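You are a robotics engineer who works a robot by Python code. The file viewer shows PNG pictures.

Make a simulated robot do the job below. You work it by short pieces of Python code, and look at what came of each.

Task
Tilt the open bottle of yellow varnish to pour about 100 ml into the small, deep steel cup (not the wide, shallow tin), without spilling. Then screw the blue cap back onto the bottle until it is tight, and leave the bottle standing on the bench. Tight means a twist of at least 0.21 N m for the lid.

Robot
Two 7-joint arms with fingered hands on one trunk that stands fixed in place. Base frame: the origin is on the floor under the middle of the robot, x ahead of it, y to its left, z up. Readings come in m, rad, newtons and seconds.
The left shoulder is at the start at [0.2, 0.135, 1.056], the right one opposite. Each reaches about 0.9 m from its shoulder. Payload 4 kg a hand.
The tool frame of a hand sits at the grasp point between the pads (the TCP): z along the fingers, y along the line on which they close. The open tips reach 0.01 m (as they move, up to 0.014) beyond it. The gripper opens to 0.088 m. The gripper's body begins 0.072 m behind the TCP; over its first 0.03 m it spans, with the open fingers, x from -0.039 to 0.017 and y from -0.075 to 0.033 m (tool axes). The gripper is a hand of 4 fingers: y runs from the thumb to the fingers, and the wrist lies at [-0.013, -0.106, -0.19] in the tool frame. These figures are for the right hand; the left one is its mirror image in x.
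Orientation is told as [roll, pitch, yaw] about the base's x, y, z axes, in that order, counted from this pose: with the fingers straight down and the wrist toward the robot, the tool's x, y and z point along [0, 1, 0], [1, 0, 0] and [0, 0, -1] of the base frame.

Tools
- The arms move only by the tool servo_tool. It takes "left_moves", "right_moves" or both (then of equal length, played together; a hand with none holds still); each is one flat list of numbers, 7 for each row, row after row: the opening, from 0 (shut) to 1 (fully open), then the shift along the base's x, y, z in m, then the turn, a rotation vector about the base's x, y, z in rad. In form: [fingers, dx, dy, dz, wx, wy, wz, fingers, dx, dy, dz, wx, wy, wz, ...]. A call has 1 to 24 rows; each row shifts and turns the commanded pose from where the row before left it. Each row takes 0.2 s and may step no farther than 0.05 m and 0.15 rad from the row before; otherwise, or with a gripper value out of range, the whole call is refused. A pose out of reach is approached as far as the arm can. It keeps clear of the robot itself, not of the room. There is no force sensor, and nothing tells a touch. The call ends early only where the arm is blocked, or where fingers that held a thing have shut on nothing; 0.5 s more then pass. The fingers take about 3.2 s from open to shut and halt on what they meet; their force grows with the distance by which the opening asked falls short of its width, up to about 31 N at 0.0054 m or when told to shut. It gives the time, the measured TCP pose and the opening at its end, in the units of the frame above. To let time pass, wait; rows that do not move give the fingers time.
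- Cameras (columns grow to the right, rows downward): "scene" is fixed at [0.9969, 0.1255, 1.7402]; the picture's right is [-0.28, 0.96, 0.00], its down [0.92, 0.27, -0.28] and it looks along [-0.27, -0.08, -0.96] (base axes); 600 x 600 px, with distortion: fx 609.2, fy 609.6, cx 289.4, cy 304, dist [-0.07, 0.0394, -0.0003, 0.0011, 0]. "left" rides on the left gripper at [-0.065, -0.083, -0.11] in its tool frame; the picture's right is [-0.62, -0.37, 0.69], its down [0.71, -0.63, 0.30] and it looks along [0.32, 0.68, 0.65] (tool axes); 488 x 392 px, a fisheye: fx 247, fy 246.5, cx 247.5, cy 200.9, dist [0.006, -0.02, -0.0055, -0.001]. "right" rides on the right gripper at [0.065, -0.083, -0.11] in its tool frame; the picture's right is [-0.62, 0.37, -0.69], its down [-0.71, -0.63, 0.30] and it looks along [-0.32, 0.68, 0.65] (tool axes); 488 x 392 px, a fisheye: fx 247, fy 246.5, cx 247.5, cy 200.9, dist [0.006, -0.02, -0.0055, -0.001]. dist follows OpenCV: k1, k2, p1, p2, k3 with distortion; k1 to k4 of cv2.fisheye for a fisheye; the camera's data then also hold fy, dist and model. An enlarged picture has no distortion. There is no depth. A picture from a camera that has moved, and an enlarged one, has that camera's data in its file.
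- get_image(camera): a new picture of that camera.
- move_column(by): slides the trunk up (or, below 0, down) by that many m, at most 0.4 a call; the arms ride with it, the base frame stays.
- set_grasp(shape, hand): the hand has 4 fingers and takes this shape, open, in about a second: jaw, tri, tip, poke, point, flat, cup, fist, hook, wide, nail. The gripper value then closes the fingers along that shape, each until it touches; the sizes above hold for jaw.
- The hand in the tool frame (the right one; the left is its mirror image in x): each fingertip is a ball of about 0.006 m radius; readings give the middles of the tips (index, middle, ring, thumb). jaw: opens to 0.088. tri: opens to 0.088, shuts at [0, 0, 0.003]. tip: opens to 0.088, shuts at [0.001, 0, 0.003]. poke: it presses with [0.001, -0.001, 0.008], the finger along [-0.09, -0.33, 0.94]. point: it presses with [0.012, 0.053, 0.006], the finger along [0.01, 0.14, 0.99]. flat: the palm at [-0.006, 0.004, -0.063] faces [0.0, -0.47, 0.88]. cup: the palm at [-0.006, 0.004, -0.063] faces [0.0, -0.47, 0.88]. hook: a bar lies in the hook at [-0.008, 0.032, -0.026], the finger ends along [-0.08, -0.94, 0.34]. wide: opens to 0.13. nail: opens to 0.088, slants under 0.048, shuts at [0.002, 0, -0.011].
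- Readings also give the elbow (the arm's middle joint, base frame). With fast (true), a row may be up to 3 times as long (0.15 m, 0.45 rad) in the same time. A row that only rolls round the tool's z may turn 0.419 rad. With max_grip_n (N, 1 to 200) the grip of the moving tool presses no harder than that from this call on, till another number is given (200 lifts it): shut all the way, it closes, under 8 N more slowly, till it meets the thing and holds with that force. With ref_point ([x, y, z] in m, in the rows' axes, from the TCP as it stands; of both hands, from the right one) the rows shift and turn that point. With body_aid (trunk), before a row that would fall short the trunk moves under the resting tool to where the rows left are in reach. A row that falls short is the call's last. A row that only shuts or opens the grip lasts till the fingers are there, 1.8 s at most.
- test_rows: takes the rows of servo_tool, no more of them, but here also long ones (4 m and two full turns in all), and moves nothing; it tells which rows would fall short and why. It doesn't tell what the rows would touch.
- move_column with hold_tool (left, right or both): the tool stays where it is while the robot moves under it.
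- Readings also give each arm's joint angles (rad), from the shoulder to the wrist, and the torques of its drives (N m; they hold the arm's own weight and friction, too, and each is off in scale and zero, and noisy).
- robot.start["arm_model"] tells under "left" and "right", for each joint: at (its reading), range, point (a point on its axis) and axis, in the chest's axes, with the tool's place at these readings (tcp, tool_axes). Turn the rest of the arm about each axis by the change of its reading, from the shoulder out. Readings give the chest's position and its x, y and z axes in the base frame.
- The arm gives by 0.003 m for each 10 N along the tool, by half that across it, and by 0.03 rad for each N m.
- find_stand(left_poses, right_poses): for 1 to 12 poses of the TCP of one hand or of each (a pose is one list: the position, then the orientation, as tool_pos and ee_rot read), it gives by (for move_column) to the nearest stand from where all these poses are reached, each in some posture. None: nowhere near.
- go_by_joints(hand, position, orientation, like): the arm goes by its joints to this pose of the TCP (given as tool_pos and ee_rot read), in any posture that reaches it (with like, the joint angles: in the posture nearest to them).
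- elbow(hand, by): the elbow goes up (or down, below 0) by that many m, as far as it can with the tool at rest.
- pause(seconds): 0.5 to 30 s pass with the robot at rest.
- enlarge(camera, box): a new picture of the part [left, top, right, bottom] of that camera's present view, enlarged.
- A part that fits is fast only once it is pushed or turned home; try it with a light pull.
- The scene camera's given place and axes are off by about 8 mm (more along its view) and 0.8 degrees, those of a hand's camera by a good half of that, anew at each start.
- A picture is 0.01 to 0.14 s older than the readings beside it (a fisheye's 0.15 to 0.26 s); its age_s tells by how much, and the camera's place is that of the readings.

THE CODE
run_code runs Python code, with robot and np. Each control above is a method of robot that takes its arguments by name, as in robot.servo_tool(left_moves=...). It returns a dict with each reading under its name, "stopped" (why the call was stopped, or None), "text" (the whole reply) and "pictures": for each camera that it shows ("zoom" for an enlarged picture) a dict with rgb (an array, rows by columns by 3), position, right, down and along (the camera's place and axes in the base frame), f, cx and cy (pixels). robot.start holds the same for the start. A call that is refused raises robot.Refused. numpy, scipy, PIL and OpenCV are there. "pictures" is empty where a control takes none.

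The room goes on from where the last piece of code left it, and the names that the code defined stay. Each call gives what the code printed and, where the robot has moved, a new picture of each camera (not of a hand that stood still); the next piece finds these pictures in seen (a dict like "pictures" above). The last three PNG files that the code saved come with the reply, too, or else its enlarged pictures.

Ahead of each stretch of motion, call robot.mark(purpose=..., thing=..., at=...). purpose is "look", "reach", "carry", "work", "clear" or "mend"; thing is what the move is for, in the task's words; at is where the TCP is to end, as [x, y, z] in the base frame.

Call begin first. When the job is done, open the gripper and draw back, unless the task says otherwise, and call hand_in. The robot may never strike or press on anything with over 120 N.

Request:
begin()

```text
The code runs in /workdir/runs/start0.
t: 0.0
left_tool_pos: [0.4909, 0.3167, 1.046]
left_ee_rot: [-0.001, 0.002, 0.001]
left_opening: 0.0877
left_shape: jaw
left_fingertips: [[-0.0052, 0.0492, 0.002], [0.0088, 0.0485, 0.003], [0.0229, 0.0505, 0.0006], [-0.0003, -0.0502, 0.0015]]
left_joint angles: [0.55, -0.101, -0.244, 2.384, 0.887, 0.557, -1.499]
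left_joint torques: [-0.01, -6.57, -0.11, -8.14, 0.27, -0.06, 0.09]
left_elbow: [0.1956, 0.1396, 1.4184]
right_tool_pos: [0.5629, -0.1921, 1.0411]
right_ee_rot: [0.0, 0.001, 0.001]
right_opening: 0.0875
right_shape: jaw
right_fingertips: [[0.0055, 0.0491, 0.0011], [-0.0093, 0.0511, 0.0024], [-0.0229, 0.0506, 0.0], [-0.0004, -0.0503, 0.0005]]
right_joint angles: [0.056, -0.099, -0.199, 2.402, 0.585, 0.248, -0.787]
right_joint torques: [-0.68, -5.16, 0.77, -5.83, 0.04, -0.33, -0.02]
right_elbow: [0.2005, -0.1389, 1.4179]
trunk travel left (down, up): [-0.511, 0.259]
chest position: [0.2016, 0.0002, 1.0557]
chest axes: [[1.0, 0.0, -0.001], [0.0, 1.0, -0.0001], [0.001, 0.0001, 1.0]]
at 0 s; pictures: scene, right, left
```

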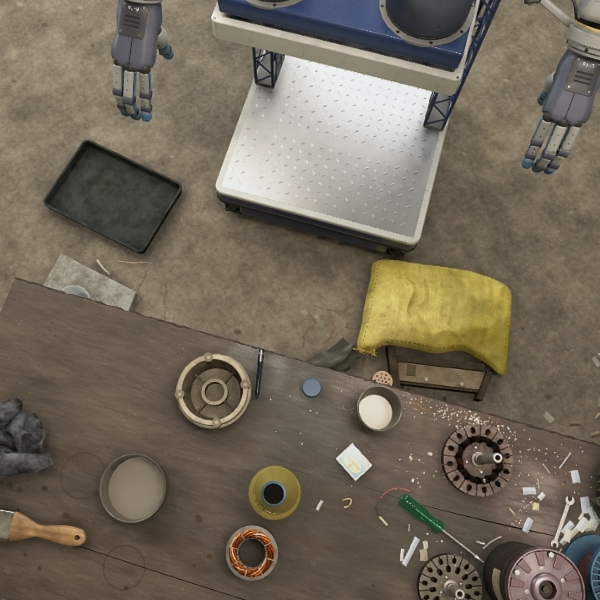

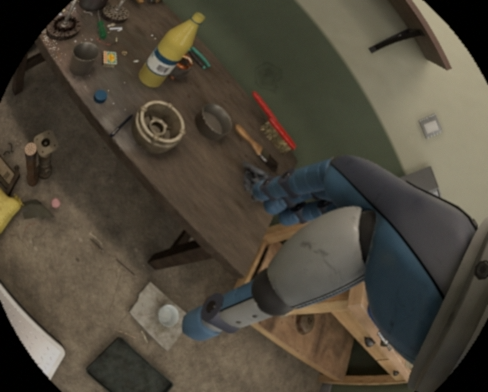

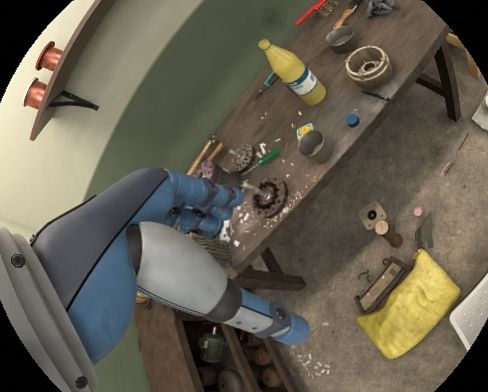

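```python
import numpy as np, cv2, json
from PIL import Image
np.set_printoptions(precision=4, suppress=True, linewidth=160)
S=robot.start
print(S.keys())
for k,v in S['pictures'].items():
    print(k,{a:b for a,b in v.items() if a!='rgb'})
print(S['arm_model'])
z1=robot.enlarge(camera='scene',box=[230,360,420,550])
z2=robot.enlarge(camera='right',box=[60,0,220,160])
z3=robot.enlarge(camera='left',box=[240,25,390,175])
for z in (z1,z2,z3):
    print({k:{a:(b if a!='rgb' else b.shape) for a,b in v.items()} for k,v in z['pictures'].items()})
print(z1['text'])
```

```text
dict_keys(['stopped', 'text', 't', 'left_tool_pos', 'left_ee_rot', 'left_opening', 'left_shape', 'left_fingertips', 'left_joint angles', 'left_joint torques', 'left_elbow', 'right_tool_pos', 'right_ee_rot', 'right_opening', 'right_shape', 'right_fingertips', 'right_joint angles', 'right_joint torques', 'right_elbow', 'trunk travel left (down, up)', 'chest position', 'chest axes', 'pictures', 'arm_model'])
scene {'position': array([0.9969, 0.1255, 1.7402]), 'right': array([-0.278 ,  0.9606,  0.    ]), 'down': array([ 0.9216,  0.2667, -0.2819]), 'along': array([-0.2708, -0.0784, -0.9594]), 'f': 609.2, 'cx': 289.4, 'cy': 304.0, 'fy': 609.6, 'dist': array([-0.07  ,  0.0394, -0.0003,  0.0011,  0.    ]), 'model': 'radial', 'age_s': 0.053}
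right {'position': array([ 0.4801, -0.1276,  1.1505]), 'right': array([ 0.3698, -0.6196,  0.6924]), 'down': array([-0.6294, -0.7152, -0.304 ]), 'along': array([ 0.6835, -0.3234, -0.6544]), 'f': 247.0, 'cx': 247.5, 'cy': 200.9, 'fy': 246.5, 'dist': array([ 0.006 , -0.02  , -0.0055, -0.001 ]), 'model': 'fisheye', 'age_s': 0.229}
left {'position': array([0.4093, 0.2512, 1.1568]), 'right': array([-0.3688, -0.6204, -0.6921]), 'down': array([-0.6313,  0.7137, -0.3034]), 'along': array([ 0.6822,  0.325 , -0.655 ]), 'f': 247.0, 'cx': 247.5, 'cy': 200.9, 'fy': 246.5, 'dist': array([ 0.006 , -0.02  , -0.0055, -0.001 ]), 'model': 'fisheye', 'age_s': 0.199}
{'left': {'at': [0.55065, -0.10088, -0.2447, 2.38342, 0.8861, 0.55711, -1.49959], 'range': [[-2.16421, 2.16421], [-1.46608, 2.05949], [-2.56563, 2.56563], [0.03491, 2.56563], [-2.86234, 2.86234], [-2.00713, 2.00713], [-3.00197, 3.00197]], 'point': [[-0.0009, 0.1349, -0.1495], [-0.0011, 0.1349, 0.0005], [-0.0105, 0.1292, 0.1081], [-0.0066, 0.1423, 0.3627], [0.0652, 0.214, 0.3237], [0.1829, 0.3286, 0.1814], [0.2251, 0.3286, 0.1255]], 'axis': [[-0.001, -0.0001, 1.0], [-0.5232, 0.8522, -0.0005], [0.0868, 0.0527, -0.9948], [-0.713, 0.7007, -0.0251], [-0.5414, -0.5275, 0.6547], [-0.796, 0.0711, -0.6011], [-0.6026, -0.0001, 0.798]], 'slides': [False, False, False, False, False, False, False], 'tcp': [0.289, 0.316, -0.0083], 'tool_axes': [[0.0, 1.0, 0.0001], [1.0, 0.0, 0.001], [0.001, 0.0001, -1.0]]}, 'right': {'at': [0.05637, -0.09913, -0.19862, 2.4021, 0.58451, 0.24819, -0.78645], 'range': [[-2.16421, 2.16421], [-1.46608, 2.05949], [-2.56563, 2.56563], [0.03491, 2.56563], [-2.86234, 2.86234], [-2.00713, 2.00713], [-3.00197, 3.00197]], 'point': [[-0.0009, -0.1351, -0.1495], [-0.0011, -0.1351, 0.0005], [-0.0119, -0.1345, 0.1081], [-0.0015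, -0.1424, 0.3627], [0.0963, -0.167, 0.3218], [0.2533, -0.2048, 0.1764], [0.2955, -0.2048, 0.1205]], 'axis': [[0.001, 0.0001, -1.0], [0.0563, 0.9984, 0.0001], [-0.0998, 0.0055, 0.995], [0.2513, 0.9677, 0.0199], [0.7226, -0.1739, -0.669], [0.5649, 0.7064, 0.4265], [0.6026, 0.0, -0.798]], 'slides': [False, False, False, False, False, False, False], 'tcp': [0.3594, -0.1922, -0.0133], 'tool_axes': [[0.0001, 1.0, 0.0], [1.0, -0.0001, 0.001], [0.001, 0.0, -1.0]]}}
{'zoom': {'position': array([0.9969, 0.1255, 1.7402]), 'right': array([-0.278 ,  0.9606,  0.    ]), 'down': array([ 0.9216,  0.2667, -0.2819]), 'along': array([-0.2708, -0.0784, -0.9594]), 'f': 1892.4, 'cx': 188.2, 'cy': -174.0, 'age_s': 0.053, 'rgb': (600, 600, 3)}}
{'zoom': {'position': array([ 0.4801, -0.1276,  1.1505]), 'right': array([ 0.3698, -0.6196,  0.6924]), 'down': array([-0.6294, -0.7152, -0.304 ]), 'along': array([ 0.6835, -0.3234, -0.6544]), 'f': 240.2, 'cx': 514.8, 'cy': 514.8, 'age_s': 0.229, 'rgb': (488, 488, 3)}}
{'zoom': {'position': array([0.4093, 0.2512, 1.1568]), 'right': array([-0.3688, -0.6204, -0.6921]), 'down': array([-0.6313,  0.7137, -0.3034]), 'along': array([ 0.6822,  0.325 , -0.655 ]), 'f': 520.1, 'cx': 34.0, 'cy': 542.8, 'age_s': 0.199, 'rgb': (488, 488, 3)}}
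3.11 times; it has an f, cx and cy of its own
at 0 s; pictures: 002_zoom.png, 003_zoom.png, 004_zoom.png
```

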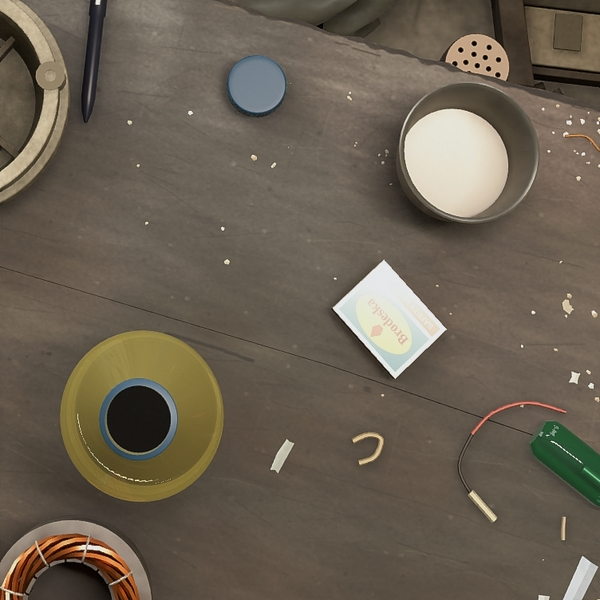

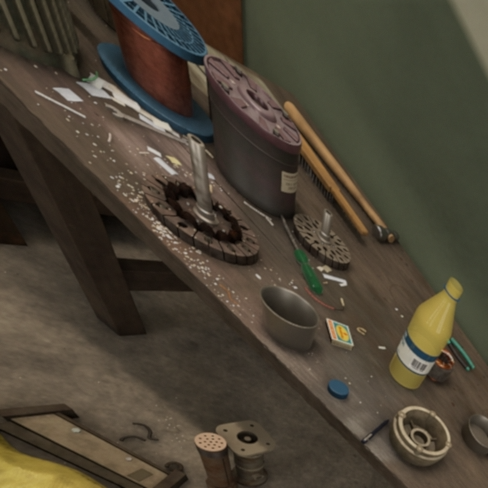

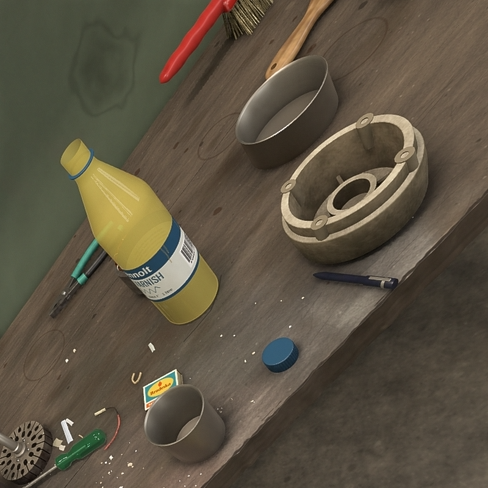

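```python
Z={}
def zoom(cam,box,name):
    r=robot.enlarge(camera=cam,box=box); p=r['pictures']['zoom']; Z[name]=p
    Image.fromarray(p['rgb']).save(name+'.png'); print(name,p['f'],p['cx'],p['cy'],p['rgb'].shape); return p
def ray(p,u,v):
    if 'dist' in p:
        K=np.array([[p['f'],0,p['cx']],[0,p['fy'],p['cy']],[0,0,1.]])
        pts=np.array([[[u,v]]],float)
        if p['model']=='fisheye': x,y=cv2.fisheye.undistortPoints(pts,K,np.array(p['dist']))[0,0]
        else: x,y=cv2.undistortPoints(pts,K,np.array(p['dist']))[0,0]
    else: x,y=(u-p['cx'])/p['f'],(v-p['cy'])/p['f']
    d=x*p['right']+y*p['down']+p['along']; return np.array(p['position']),d/np.linalg.norm(d)
def proj(p,X):
    X=np.atleast_2d(X)-p['position']; c=np.stack([X@p['right'],X@p['down'],X@p['along']],1)
    if 'dist' in p:
        K=np.array([[p['f'],0,p['cx']],[0,p['fy'],p['cy']],[0,0,1.]])
        if p['model']=='fisheye': return cv2.fisheye.projectPoints(c[None].astype(float),np.zeros(3),np.zeros(3),K,np.array(p['dist']))[0][0]
        return cv2.projectPoints(c.astype(float),np.zeros(3),np.zeros(3),K,np.array(p['dist']))[0][:,0]
    return np.stack([p['cx']+p['f']*c[:,0]/c[:,2],p['cy']+p['f']*c[:,1]/c[:,2]],1)
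def tri(rays):
    A=np.zeros((3,3));b=np.zeros(3)
    for o,d in rays:
        M=np.eye(3)-np.outer(d,d);A+=M;b+=M@o
    X=np.linalg.solve(A,b)
    return X,[float(np.linalg.norm(np.cross(X-o,d))) for o,d in rays]
def onz(p,u,v,z):
    o,d=ray(p,u,v); return o+d*(z-o[2])/d[2]
zoom('left',[252,32,332,112],'Lb')
zoom('right',[130,8,215,93],'Rb')
zoom('left',[292,100,366,174],'Lc')
```

```text
Lb 997.0 18.5 863.6 (488, 488, 3)
Rb 726.4 547.4 829.8 (488, 488, 3)
Lc 1307.8 -239.3 626.6 (488, 488, 3)
at 0 s; pictures: Lb.png, Rb.png, Lc.png
```

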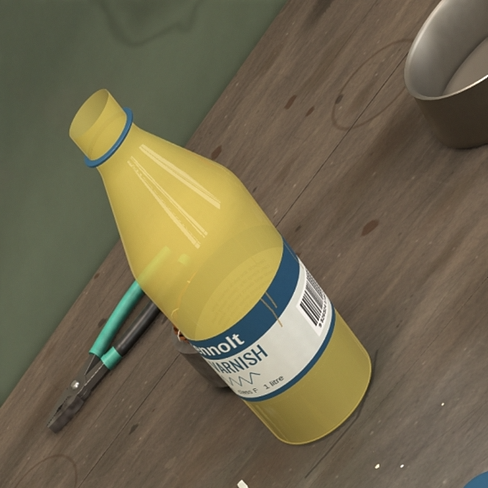

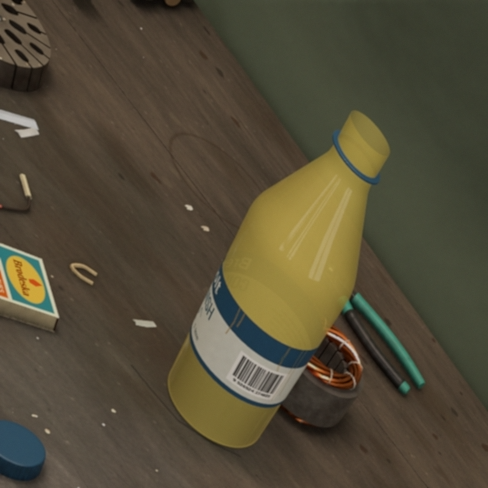

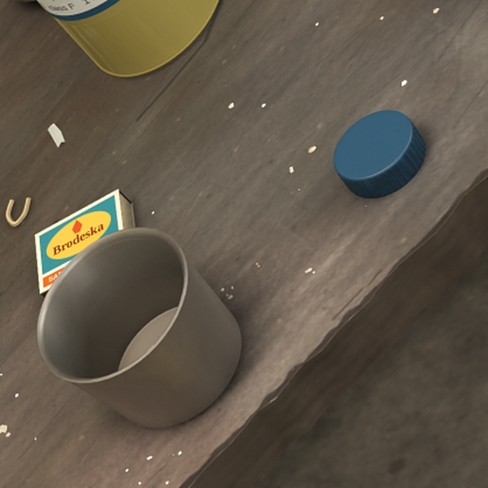

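```python
zoom('right',[55,35,125,105],'Rc')
zoom('scene',[225,442,325,542],'Sb')
zoom('scene',[298,350,408,460],'Sc')
```

```text
Rc 631.2 850.6 753.5 (488, 488, 3)
Sb 3578.9 386.1 -813.4 (600, 600, 3)
Sc 3294.4 -46.0 -248.7 (600, 600, 3)
at 0 s; pictures: Rc.png, Sb.png, Sc.png
```

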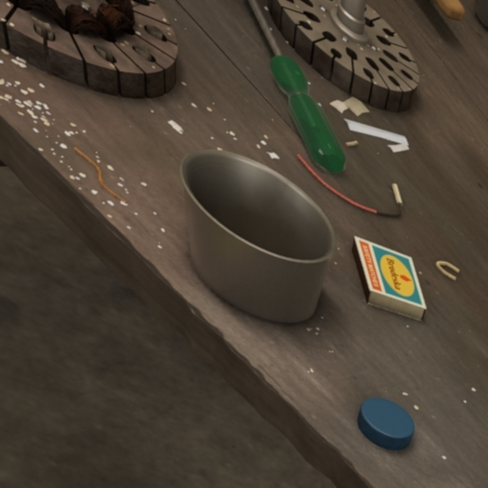

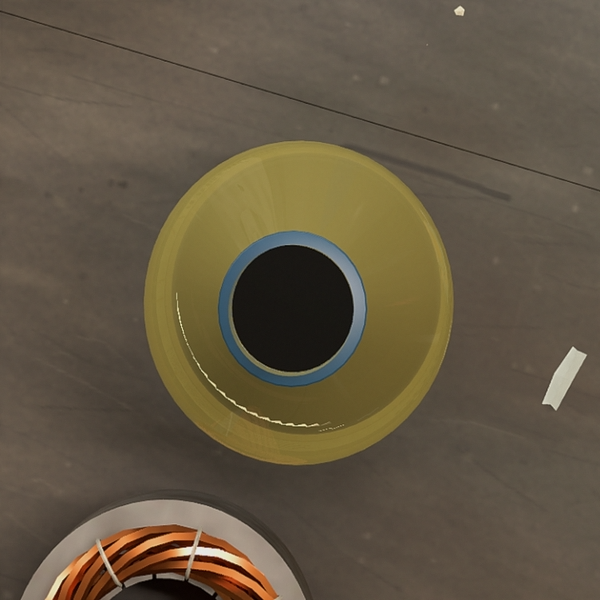

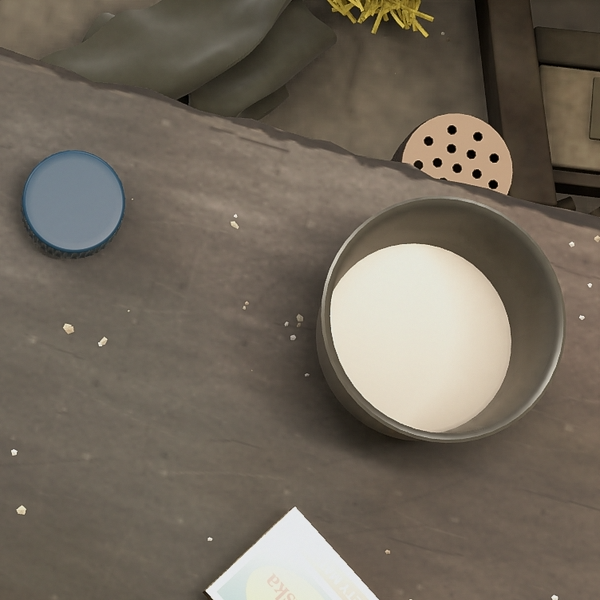

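```python
Z['S1']=z1['pictures']['zoom'];Z['R1']=z2['pictures']['zoom'];Z['L1']=z3['pictures']['zoom']
pts={
'c1':[('S1',253.5,157.5),('Lc',312,149)],
'c2':[('S1',274,165),('Lc',291.5,170)],
'c3':[('S1',222.5,228.5),('Lc',264,105)],
'c4':[('S1',226.5,261.5),('Lc',231.5,105)],
'c5':[('S1',190,112.5),('Lc',404,83)],
'c6':[('S1',129.5,122),('Lc',436,10.5)],
'cap':[('Sc',74,201),('Lc',373,144),('Rc',386,418)],
'cup':[('Sc',443.5,319),('Lc',113,305),('Rc',257,206)],
'mouth':[('Sb',292,309),('Lb',89,112),('Rb',370,134)],
'tape':[('S1',282.5,456),('Lc',56.5,135),('Rb',145,323)],
}
for k,v in pts.items():
    print(k,*tri([ray(Z[n],u,w) for n,u,w in v]))
    if len(v)==3: print('   LR',*tri([ray(Z[n],u,w) for n,u,w in v[1:]]))
for k in ['c1','c2','c3','c4','c5','c6']:
    X=tri([ray(Z[n],u,w) for n,u,w in pts[k]])[0]
    print(k,proj(Z['Rc'],X),proj(Z['Rb'],X))
```

```text
c1 [0.8688 0.1293 0.6491] [0.0022378363427763286, 0.002237836342776472]
c2 [0.8695 0.1415 0.649 ] [0.0020785517121999146, 0.0020785517121999853]
c3 [0.9119 0.1231 0.6485] [0.002177172259645264, 0.0021771722596452244]
c4 [0.9288 0.1303 0.6486] [0.0022336126434183514, 0.0022336126434183987]
c5 [0.8543 0.0873 0.6493] [0.0023100773609671115, 0.0023100773609671344]
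c6 [0.8693 0.0554 0.6495] [0.0023041233812111585, 0.002304123381211028]
cap [0.8323 0.1191 0.6687] [0.002206805865739324, 0.00458973602498925, 0.005319753508995366]
   LR [0.8383 0.1204 0.6621] [0.004149397866691431, 0.004149397866691424]
cup [0.8421 0.239  0.714 ] [0.0017177444575929434, 0.0051420028644055035, 0.0057189963754818]
   LR [0.8467 0.2413 0.7095] [0.005015724194078379, 0.005015724194078158]
mouth [1.0199 0.1092 0.9048] [0.0026200309397315996, 0.005375451097713983, 0.006536667716101121]
   LR [1.0331 0.1102 0.8996] [0.004342930220938594, 0.004342930220938681]
tape [1.0226 0.1861 0.6523] [0.0028517315461298247, 0.0068486607649817215, 0.00839717241285484]
   LR [1.0375 0.1892 0.6407] [0.0061312320042899915, 0.006131232004289659]
c1 [[402.4421 412.482 ]] [[ 31.6492 437.3483]]
c2 [[390.2994 398.7625]] [[ 17.6751 421.5597]]
c3 [[451.3335 406.3238]] [[ 87.9146 430.2614]]
c4 [[460.0805 394.0042]] [[ 97.9808 416.0837]]
c5 [[431.09   462.7192]] [[ 64.6179 495.1625]]
c6 [[477.106  489.5769]] [[117.5742 526.071 ]]
at 0 s; pictures: none, as the robot has not moved
```

```python
def grab(cam,box):
    return robot.enlarge(camera=cam,box=[int(b) for b in box])['pictures']['zoom']
def around(cam,base,X,half):
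    u,v=proj(base,np.array(X))[0]; H,W=base['rgb'].shape[:2]
    u=np.clip(u,half,W-half);v=np.clip(v,half,H-half)
    return grab(cam,[u-half,v-half,u+half,v+half])
def rect(p,x0,x1,y0,y1,z,res=0.0005):
    xs=np.arange(x1,x0,-res);ys=np.arange(y1,y0,-res)
    G=np.stack(list(np.meshgrid(xs,ys,indexing='ij'))+[np.full((len(xs),len(ys)),z)],-1)
    uv=proj(p,G.reshape(-1,3)).reshape(len(xs),len(ys),2).astype(np.float32)
    return cv2.remap(p['rgb'],uv[...,0],uv[...,1],cv2.INTER_CUBIC),G,uv
P0=S['pictures']
ims=[]
for cam,box in (('scene',[60,230,560,600]),('left',[215,0,425,210]),('right',[40,0,260,190])):
    p=grab(cam,box); Z['W'+cam]=p
    im,_,_=rect(p,0.76,1.24,-0.3,0.5,0.649,0.0008); Image.fromarray(im).save('r_'+cam+'.png')
```

```text
at 0 s; pictures: r_scene.png, r_left.png, r_right.png
```

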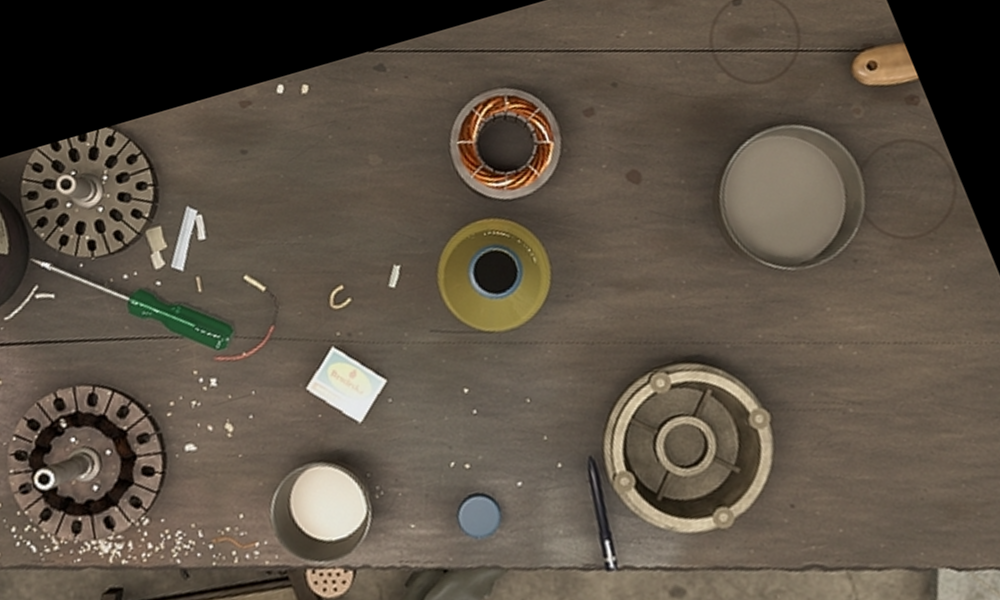

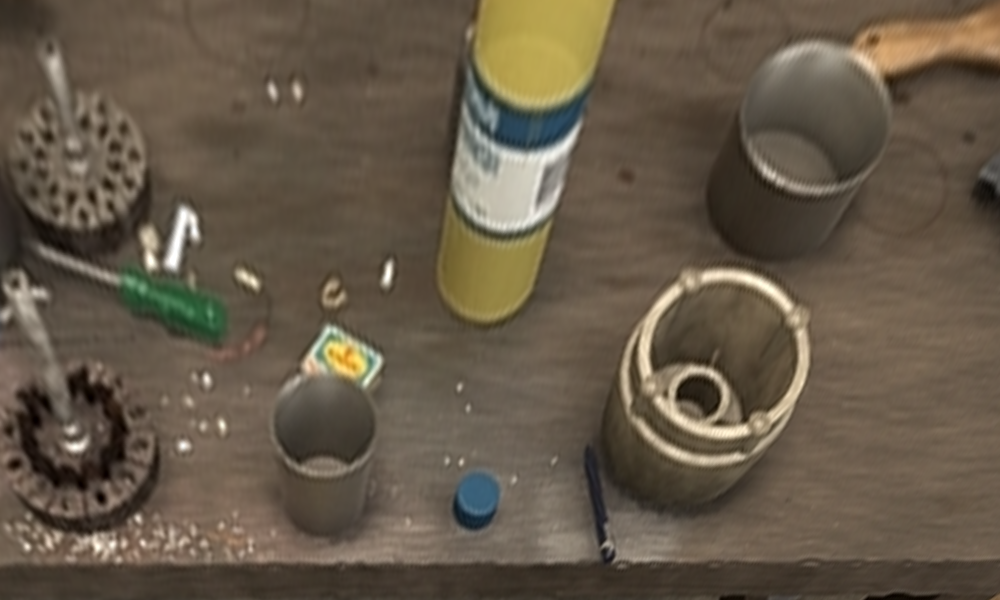

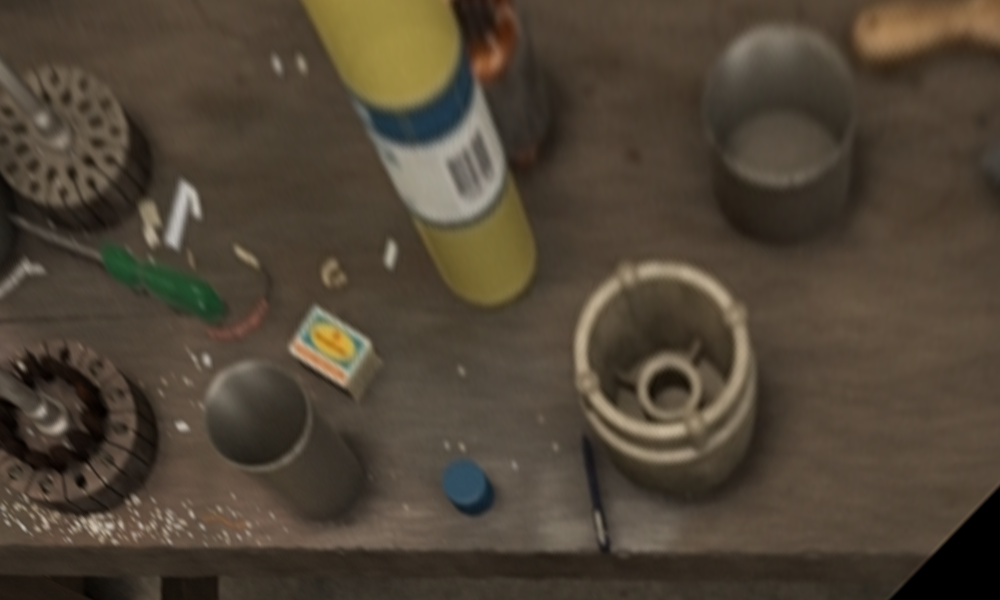

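```python
feat=[(280,89,272,89,278,64),(305,89,297,89,301,64),(395,275,388,273,390,254),(465,390,460,387,462,370),(451,465,447,461,448,446),(467,465,461,461,462,446),(518,484,514,480,515,465),(559,465,554,461,555,446),(633,177,626,176,631,155),(190,447,184,446,182,426),(229,428,222,425,None,None),(213,382,207,380,207,359),(413,526,408,522,406,507),(912,100,903,99,None,None),(245,104,238,103,None,None)]
w=lambda u,v:np.array([1.24-v*0.0008,0.5-u*0.0008,0.649])
obs=[] # (point id, cam key, pic, u, v)
tiles=[]
def hp(im):
    g=cv2.cvtColor(im,cv2.COLOR_RGB2GRAY).astype(np.float32); return cv2.GaussianBlur(g,(0,0),2.5)
for i,f in enumerate(feat):
    row=[]
    for j,cam in enumerate(['scene','left','right']):
        if f[2*j] is None: row.append(np.zeros((96,96,3),np.uint8)); continue
        X=w(f[2*j],f[2*j+1]); p=around(cam,P0[cam],X,30)
        im,G,uv=rect(p,X[0]-0.012,X[0]+0.012,X[1]-0.012,X[1]+0.012,0.649,0.00025); im=im[:96,:96].copy();uv=uv[:96,:96]
        g=hp(im); g=g-np.median(g)
        if i in (8,13,14): g=-g
        c=g[36:60,36:60]; a,b=np.unravel_index(c.argmax(),c.shape);a+=36;b+=36
        n,lab=cv2.connectedComponents((g>0.45*g[a,b]).astype(np.uint8)); m=lab==lab[a,b]
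        u,v=uv[m].mean(0); obs.append((i,cam,p,u,v))
        yy,xx=np.nonzero(m); cv2.circle(im,(int(xx.mean()),int(yy.mean())),1,(255,0,0),-1); row.append(im)
    tiles.append(np.vstack(row))
Image.fromarray(np.hstack(tiles)).save('t.png')
# floor and hands
pa=grab('scene',[490,80,600,190]);Image.fromarray(pa['rgb']).save('a.png')
pb=grab('scene',[90,20,200,130]);Image.fromarray(pb['rgb']).save('b.png')
```

```text
at 0 s; pictures: t.png, a.png, b.png
```

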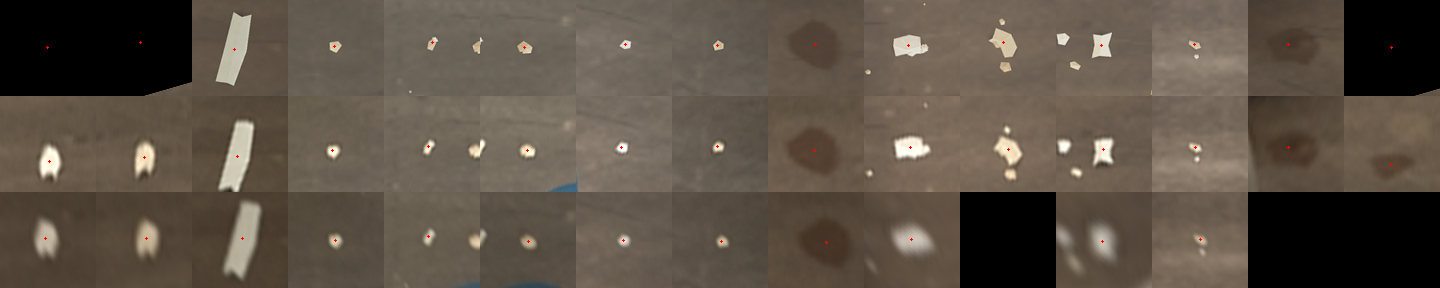

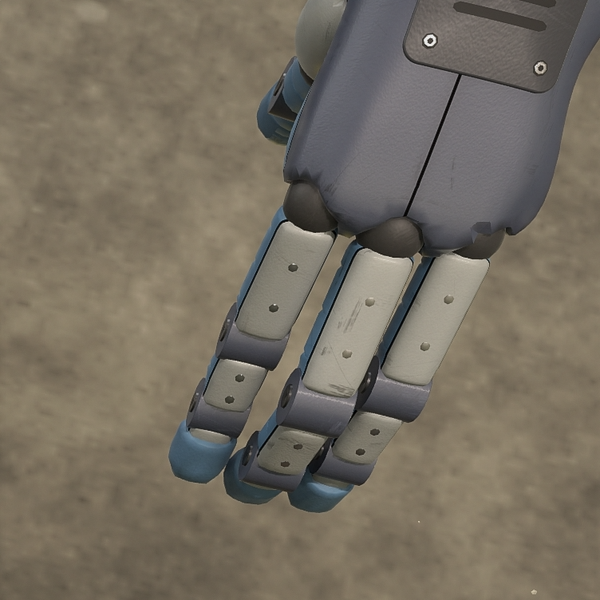

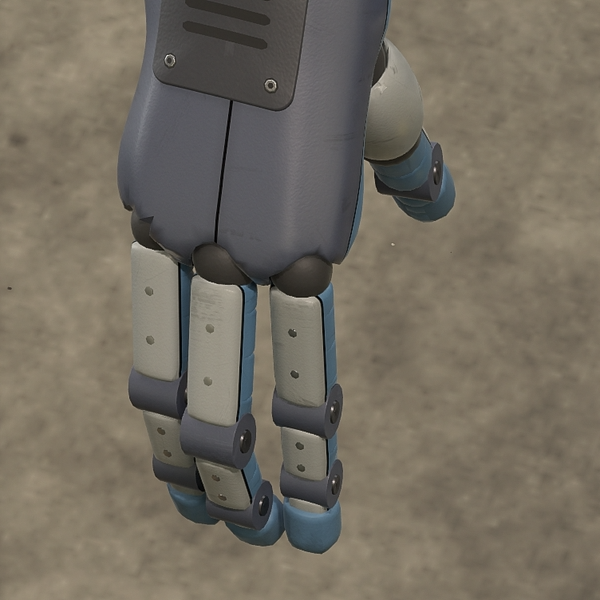

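```python
from scipy.spatial.transform import Rotation as Rot
from scipy.optimize import least_squares
R0=np.array([[0,1,0],[1,0,0],[0,0,-1.]]).T
def Rof(rpy): return Rot.from_euler('xyz',rpy).as_matrix()@R0
def rpy(R): return Rot.from_matrix(R@R0.T).as_euler('xyz')
def pose(r,h): return np.array(r[h+'_tool_pos']),Rof(r[h+'_ee_rot'])
def draw(p,Xs,name=None,col=(255,0,0),im=None,rad=2):
    im=p['rgb'].copy() if im is None else im
    for u,v in proj(p,np.array(Xs)):
        if abs(u)<5000 and abs(v)<5000: cv2.circle(im,(int(round(u*8)),int(round(v*8))),int(rad*8),col,-1,cv2.LINE_AA,3)
    if name: Image.fromarray(im).save(name)
    return im
out=[]
for h,p in (('left',pa),('right',pb)):
    t,R=pose(S,h); tips=t+np.array(S[h+'_fingertips'])@R.T
    print(h,proj(p,tips)); out.append(draw(p,tips))
Image.fromarray(np.hstack(out)).save('a.png')
out=[]
for h in ('left','right'):
    t,R=pose(S,h); tips=t+np.array(S[h+'_fingertips'])@R.T
    out.append(cv2.resize(draw(P0[h],np.vstack([tips,t]),rad=1.5),None,fx=2,fy=2,interpolation=cv2.INTER_CUBIC))
    print(h,R.T@(P0[h]['position']-t),[R.T@P0[h][k] for k in ('right','down','along')])
Image.fromarray(np.hstack(out)).save('b.png')
# floor
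out=[]
for cam,X,half in (('scene',[0.62,0.1,0],140),('left',[0.72,0.1,0],70),('right',[0.72,0.1,0],70)):
    p=around(cam,P0[cam],X,half); out.append(rect(p,0.5,1.0,-0.25,0.4,0.0,0.001)[0])
Image.fromarray(np.hstack(out)).save('c.png')
```

```text
left [[195.6652 480.0539]
 [251.5149 493.8909]
 [311.7331 510.6103]
 [283.2501 143.8925]]
right [[300.6838 557.9976]
 [243.6093 553.3609]
 [190.8836 533.0788]
 [410.0481 228.098 ]]
left [-0.0655 -0.0819 -0.1106] [array([-0.6193, -0.368 ,  0.6935]), array([ 0.7146, -0.63  ,  0.3039]), array([0.325 , 0.6838, 0.6533])]
right [ 0.0646 -0.0828 -0.1093] [array([-0.62  ,  0.3685, -0.6928]), array([-0.7146, -0.6298,  0.3046]), array([-0.3241,  0.6838,  0.6537])]
at 0 s; pictures: a.png, b.png, c.png
```

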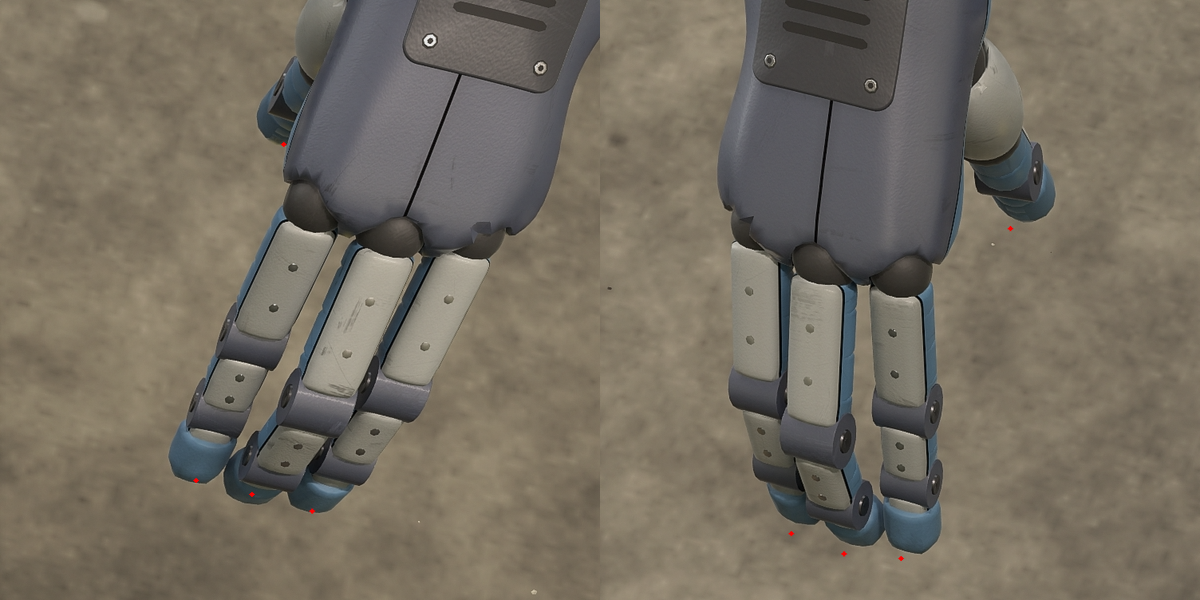

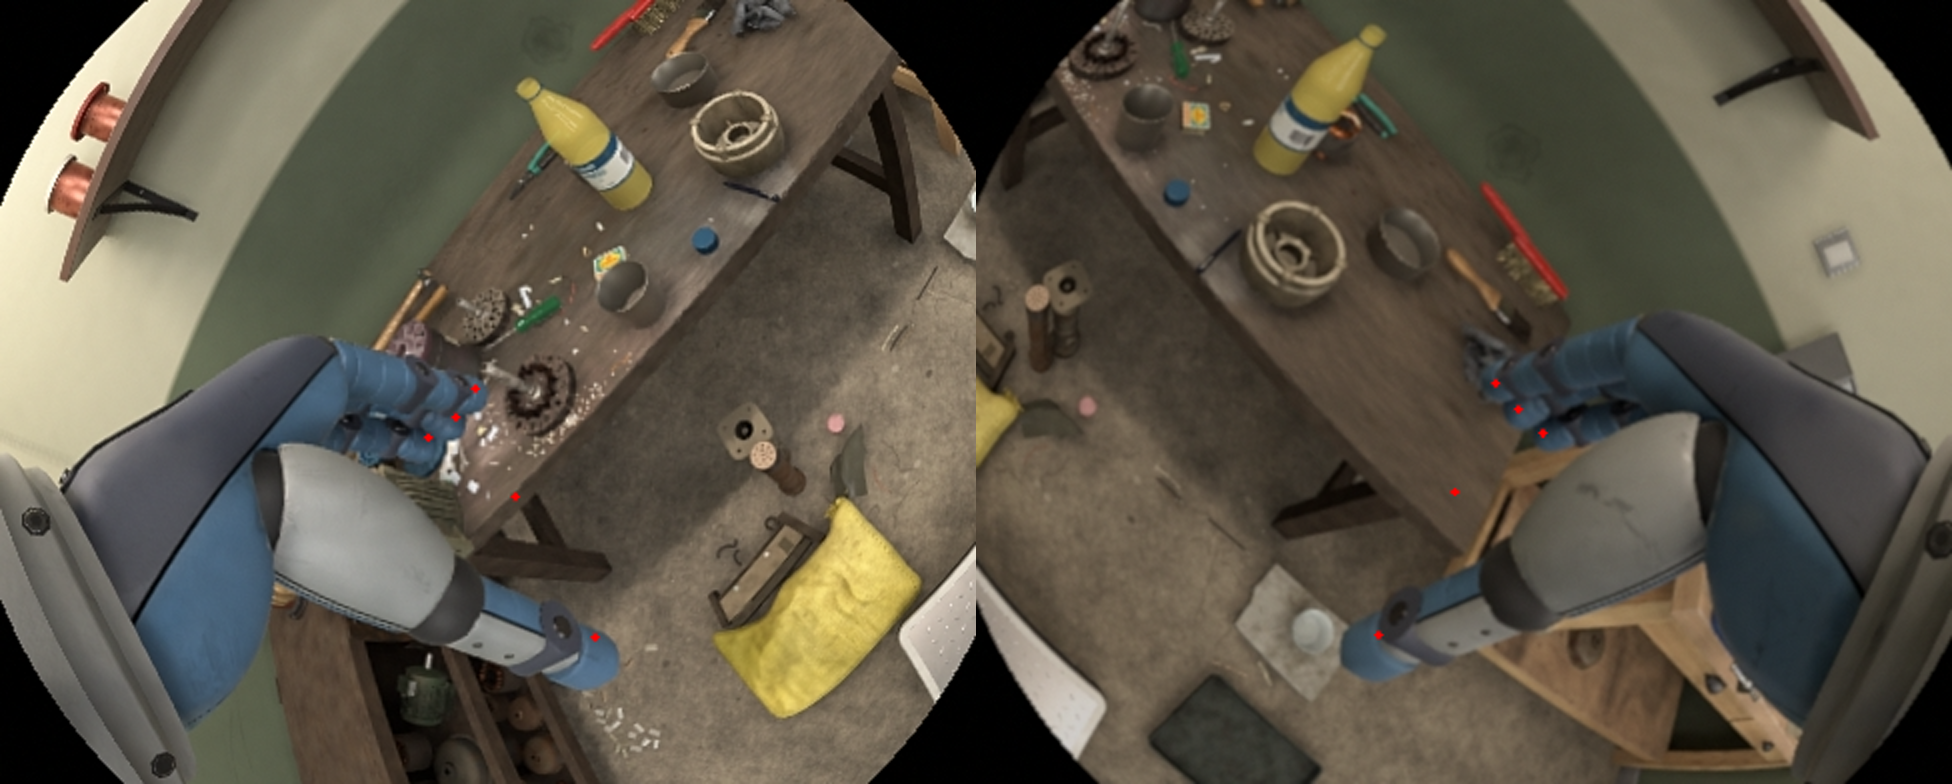

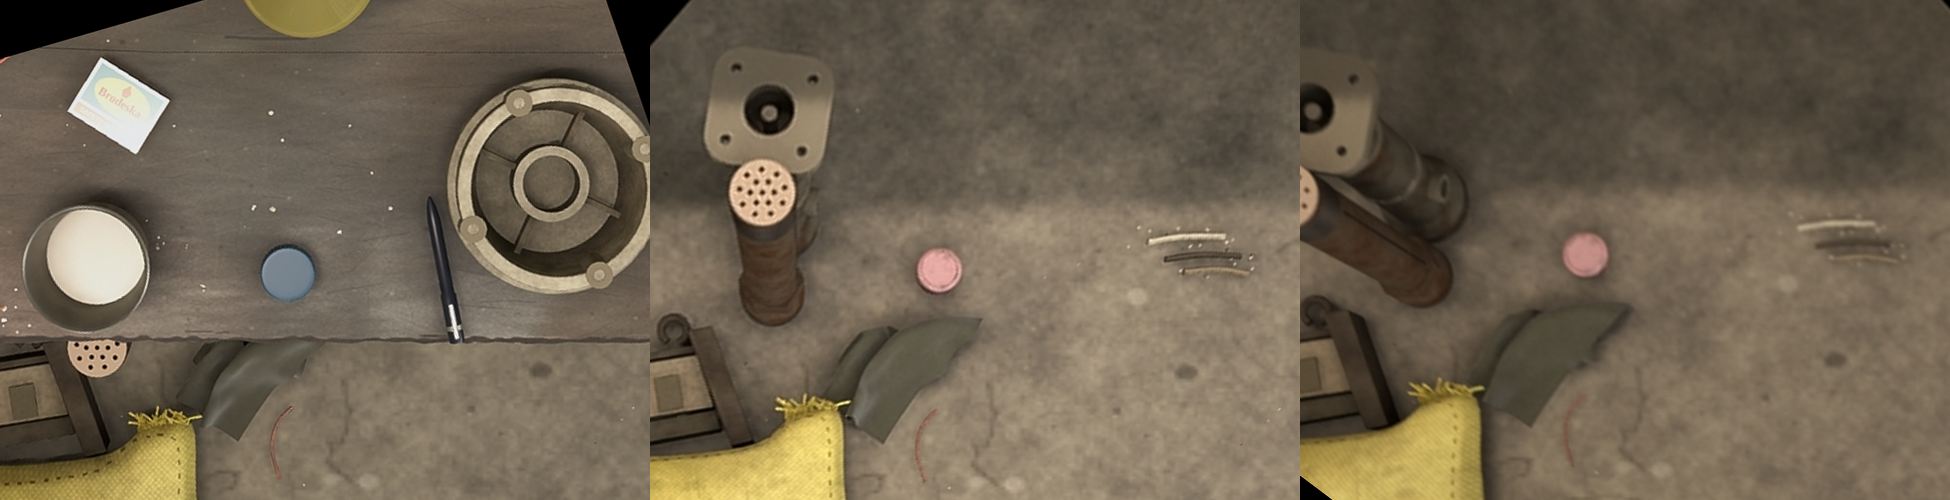

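```python
CAL={c:np.zeros(6) for c in ('scene','left','right')}
def fix(p,cam,cal=None):
    c=(CAL if cal is None else cal)[cam]; A=np.stack([p['right'],p['down'],p['along']],1)
    q=dict(p); q['position']=np.array(p['position'])+A@c[:3]; B=A@Rot.from_rotvec(c[3:]).as_matrix()
    q['right'],q['down'],q['along']=B.T; return q
camof=lambda n:{'S':'scene','L':'left','R':'right'}[n[0]]
OB=[]  # id, cam, campos, A, dir in cam, sigma
def addob(i,cam,p,u,v,s=0.0006):
    o,d=ray(p,u,v);A=np.stack([p['right'],p['down'],p['along']],1);OB.append((i,cam,o,A,np.linalg.solve(A,d),s))
KIND={}
for i,cam,p,u,v in obs:
    if i==14: continue
    if i in (0,1) and cam=='scene':
        p=Z['Wscene'];u,v=proj(p,w(*feat[i][:2]))[0]
    addob('t%d'%i,cam,p,u,v,0.001 if i in (0,1,13,2) else 0.0005); KIND['t%d'%i]=('table',0.0 if i in (8,13) else (0.002 if i<2 else 0.001),0.0006)
for n,l in (('f1',[(541,370),(536,372),(535,360)]),('f2',[(367,482),(363,484),(362,469)]),('f3',[(467,409),(462,411),(462,397)])):
    for cam,(u,v) in zip(('scene','left','right'),l):
        addob(n,cam,P0[cam],*proj(P0[cam],np.array([1-v*.001,.4-u*.001,0]))[0],0.001)
    KIND[n]=('z',0,0.002)
for k in ('cap','cup','mouth'):
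    for n,u,v in pts[k]: addob(k,camof(n),Z[n],u,v,0.0015)
    KIND[k]=('free',)
for h,p,l in (('left',pa,[(203,455),(255,475),(317,487),(285,120)]),('right',pb,[(312,528),(255,522),(198,500),(425,197)])):
    t,R=pose(S,h); tips=t+np.array(S[h+'_fingertips'])@R.T
    for j in range(4): addob(h+str(j),'scene',p,*l[j],0.002); KIND[h+str(j)]=('known',tips[j],0.004)
def BA():
    ids=list(KIND); X0=[]
    for i in ids:
        rs=[(o,A@d/np.linalg.norm(A@d)) for j,c,o,A,d,s in OB if j==i]
        X0.append(KIND[i][1] if KIND[i][0]=='known' else tri(rs)[0])
    cams=['scene','left','right']
    def res(x):
        cal={c:x[6*k:6*k+6] for k,c in enumerate(cams)}; zt=x[18]; X=dict(zip(ids,x[19:].reshape(-1,3))); r=[]
        RR={c:Rot.from_rotvec(cal[c][3:]).as_matrix() for c in cams}
        for c in cams:
            k=1 if c=='scene' else .55
            r+=list(cal[c][:3]/(k*np.array([.005,.005,.008])))+list(cal[c][3:]/(k*.009))
        for i,c,o,A,d,s in OB:
            v=RR[c].T@np.linalg.solve(A,X[i]-o-A@cal[c][:3]); r+=list((v/np.linalg.norm(v)-d/np.linalg.norm(d))/s)
        for i in ids:
            K=KIND[i]
            if K[0]=='table': r.append((X[i][2]-zt-K[1])/K[2])
            elif K[0]=='z': r.append((X[i][2]-K[1])/K[2])
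            elif K[0]=='known': r+=list((X[i]-K[1])/K[2])
        return np.array(r)
    s=least_squares(res,np.r_[np.zeros(18),0.649,np.ravel(X0)],x_scale=0.01)
    C=np.linalg.inv(s.jac.T@s.jac); sd=np.sqrt(np.diag(C))
    for k,c in enumerate(cams): CAL[c]=s.x[6*k:6*k+6]; print(c,CAL[c],sd[6*k:6*k+6])
    print('cost',2*s.cost,len(s.fun)-len(s.x),'zt',s.x[18],sd[18])
    return s.x[18],dict(zip(ids,s.x[19:].reshape(-1,3))),dict(zip(ids,sd[19:].reshape(-1,3)))
ZT,XX,SD=BA()
for k in ('cap','cup','mouth'): print(k,XX[k],SD[k])
```

```text
scene [-0.0043  0.0021 -0.0031 -0.0053  0.0039 -0.0009] [0.0025 0.0027 0.0031 0.0026 0.0023 0.0029]
left [ 0.0001 -0.0018  0.0033  0.0086 -0.0065  0.0015] [0.0018 0.0018 0.0017 0.0025 0.0023 0.0022]
right [-0.0006  0.0007  0.0039  0.0057 -0.0046 -0.0055] [0.0018 0.0018 0.0018 0.0024 0.0023 0.0024]
cost 26.500133252536607 154 zt 0.6507704576446824 0.00202487490852057
cap [0.8372 0.1203 0.6669] [0.0022 0.0018 0.0024]
cup [0.8463 0.2403 0.7131] [0.0022 0.0019 0.0023]
mouth [1.0247 0.1101 0.9043] [0.0023 0.002  0.0022]
at 0 s; pictures: none, as the robot has not moved
```

```python
def circ(c,r,n=60,ax=None):
    a=np.linspace(0,2*np.pi,n,endpoint=False); P=np.stack([r*np.cos(a),r*np.sin(a),0*a],1)
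    return np.array(c)+(P if ax is None else P@ax.T)
def virt(p,X,fov_m,n=900,up=(0,0,1),asp=1.0):
    # re-aim a picture at X, upright
    o=np.array(p['position']);a=np.array(X)-o;D=np.linalg.norm(a);a/=D;r=np.cross(a,up);r/=np.linalg.norm(r);d=np.cross(a,r)
    W=int(n*asp);f=n*D/fov_m;q=dict(position=o,right=r,down=d,along=a,f=f,cx=W/2,cy=n/2)
    U,V=np.meshgrid(np.arange(W),np.arange(n));G=o+a+((U-W/2)/f)[...,None]*r+((V-n/2)/f)[...,None]*d
    uv=proj(p,G.reshape(-1,3)).reshape(n,W,2).astype(np.float32);q['rgb']=cv2.remap(p['rgb'],uv[...,0],uv[...,1],cv2.INTER_CUBIC);return q
B=np.array([1.0247,0.1101,ZT])
VL=virt(fix(Z['Lb'],'left'),B+[0,0,.125],0.3,1200,asp=.45);VR=virt(fix(Z['Rb'],'right'),B+[0,0,.125],0.3,1200,asp=.45)
Image.fromarray(np.hstack([VL['rgb'],VR['rgb']])).save('a.png')
prof=[(0.003,.040),(.05,.0415),(.105,.0415),(.12,.0415),(.165,.0415),(.236,.0172),(.2535,.0145)]
P=np.vstack([circ(B+[0,0,h],r) for h,r in prof])
Image.fromarray(np.hstack([draw(VL,P,rad=1.3),draw(VR,P,rad=1.3)])).save('b.png')
draw(fix(Z['Sb'],'scene'),P,'c.png',rad=1);
```

```text
at 0 s; pictures: a.png, b.png, c.png
```

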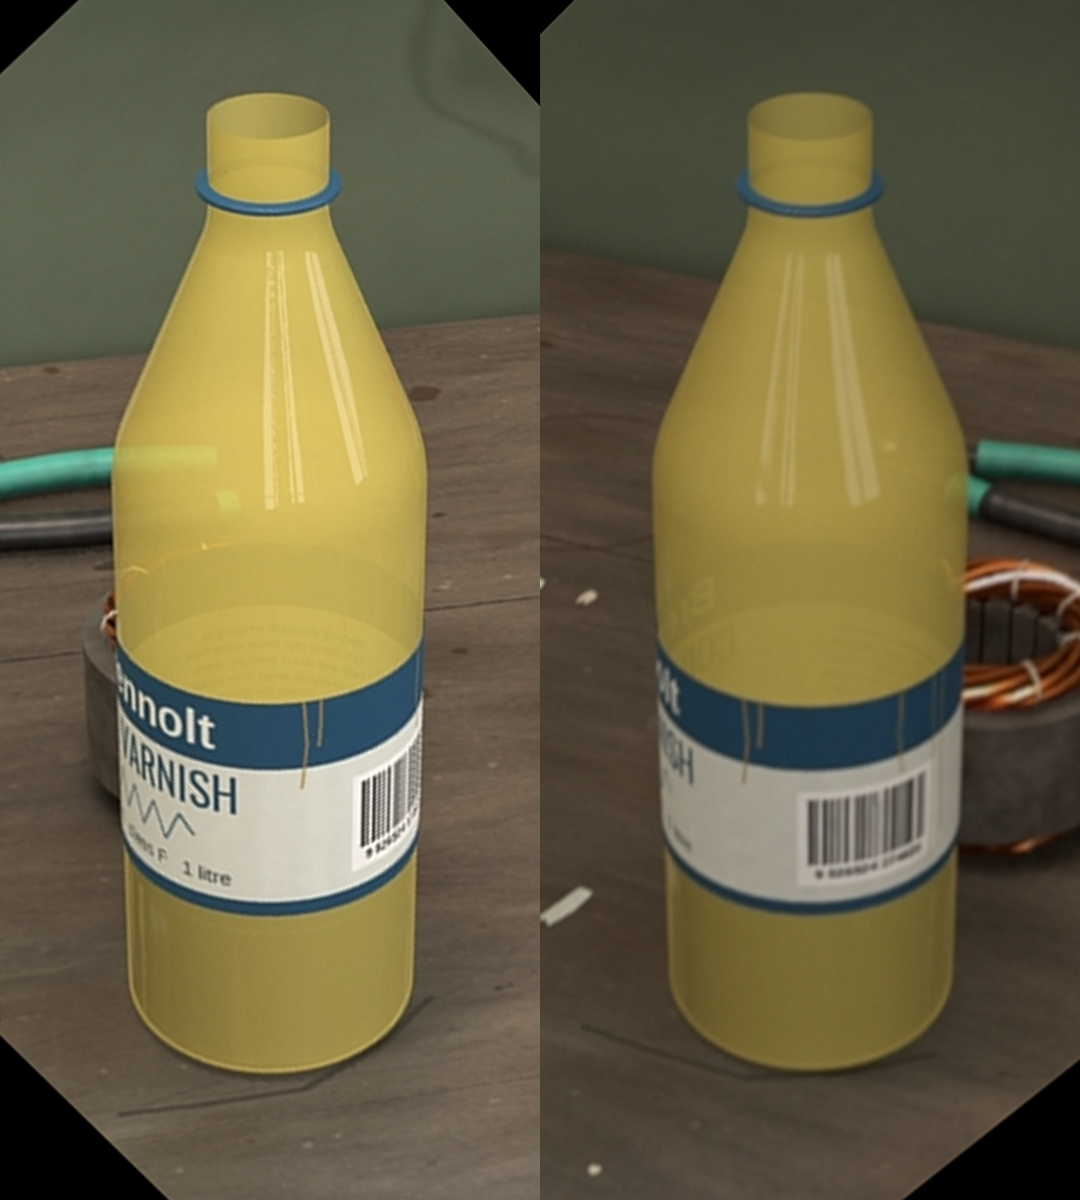

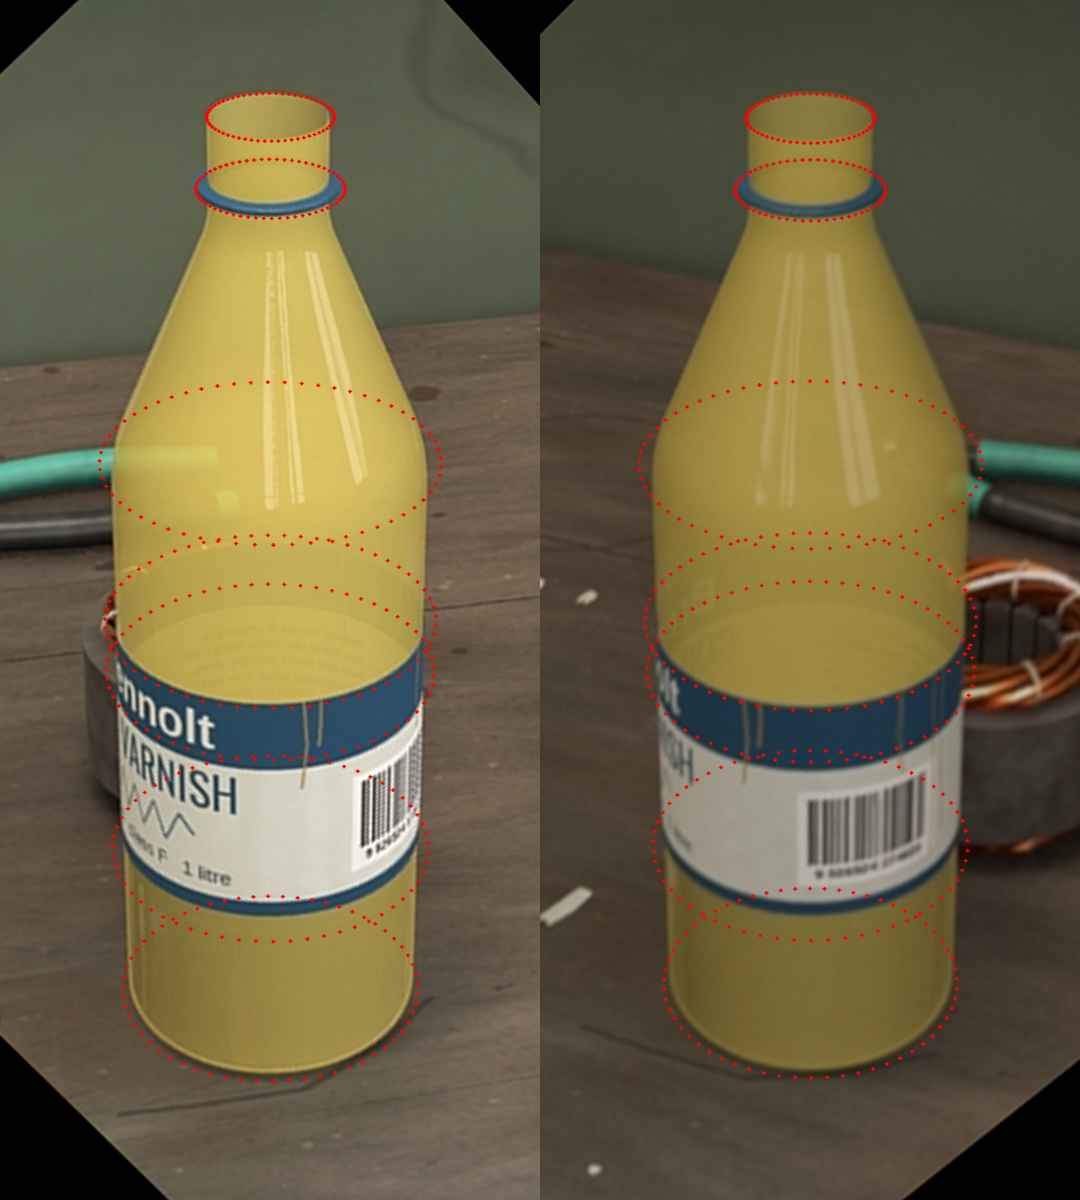

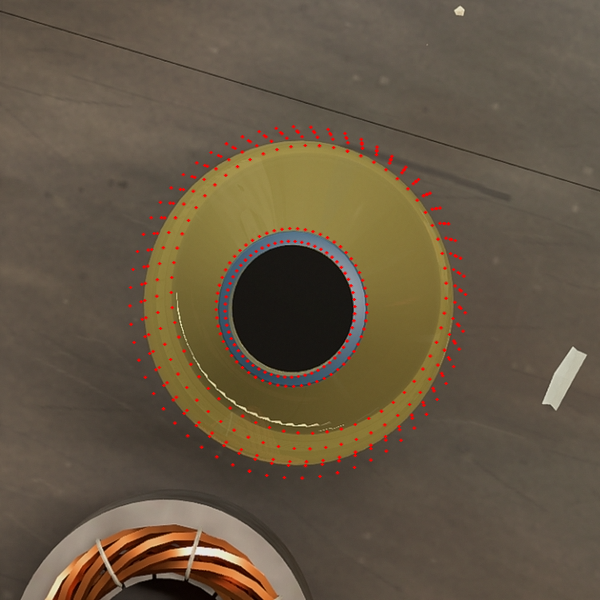

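```python
def avg(cam,box,n=8):
    ps=[grab(cam,box) for _ in range(n)]; p=dict(ps[0]); p['rgb']=np.mean([q['rgb'] for q in ps],0).astype(np.float32); return fix(p,cam)
pl=avg('left',[252,32,332,112]);pr=avg('right',[130,8,215,93])
out=[]
for p in (pl,pr):
    v=virt(p,B+[0,0,.125],0.3,1200,asp=.4); g=v['rgb'].mean(2)
    m=(v['rgb'][...,0]-v['rgb'][...,2]>45).astype(np.float32)
    bg=cv2.GaussianBlur(g*m,(0,0),25)/(cv2.GaussianBlur(m,(0,0),25)+1e-6)
    out.append(np.clip(128+(g-bg)*16*m,0,255).astype(np.uint8))
Image.fromarray(np.hstack(out)).save('a.png')
ps=avg('scene',[249,468,299,518]); Image.fromarray(np.clip(ps['rgb']*5,0,255).astype(np.uint8)).save('b.png')
```

```text
at 0 s; pictures: a.png, b.png
```

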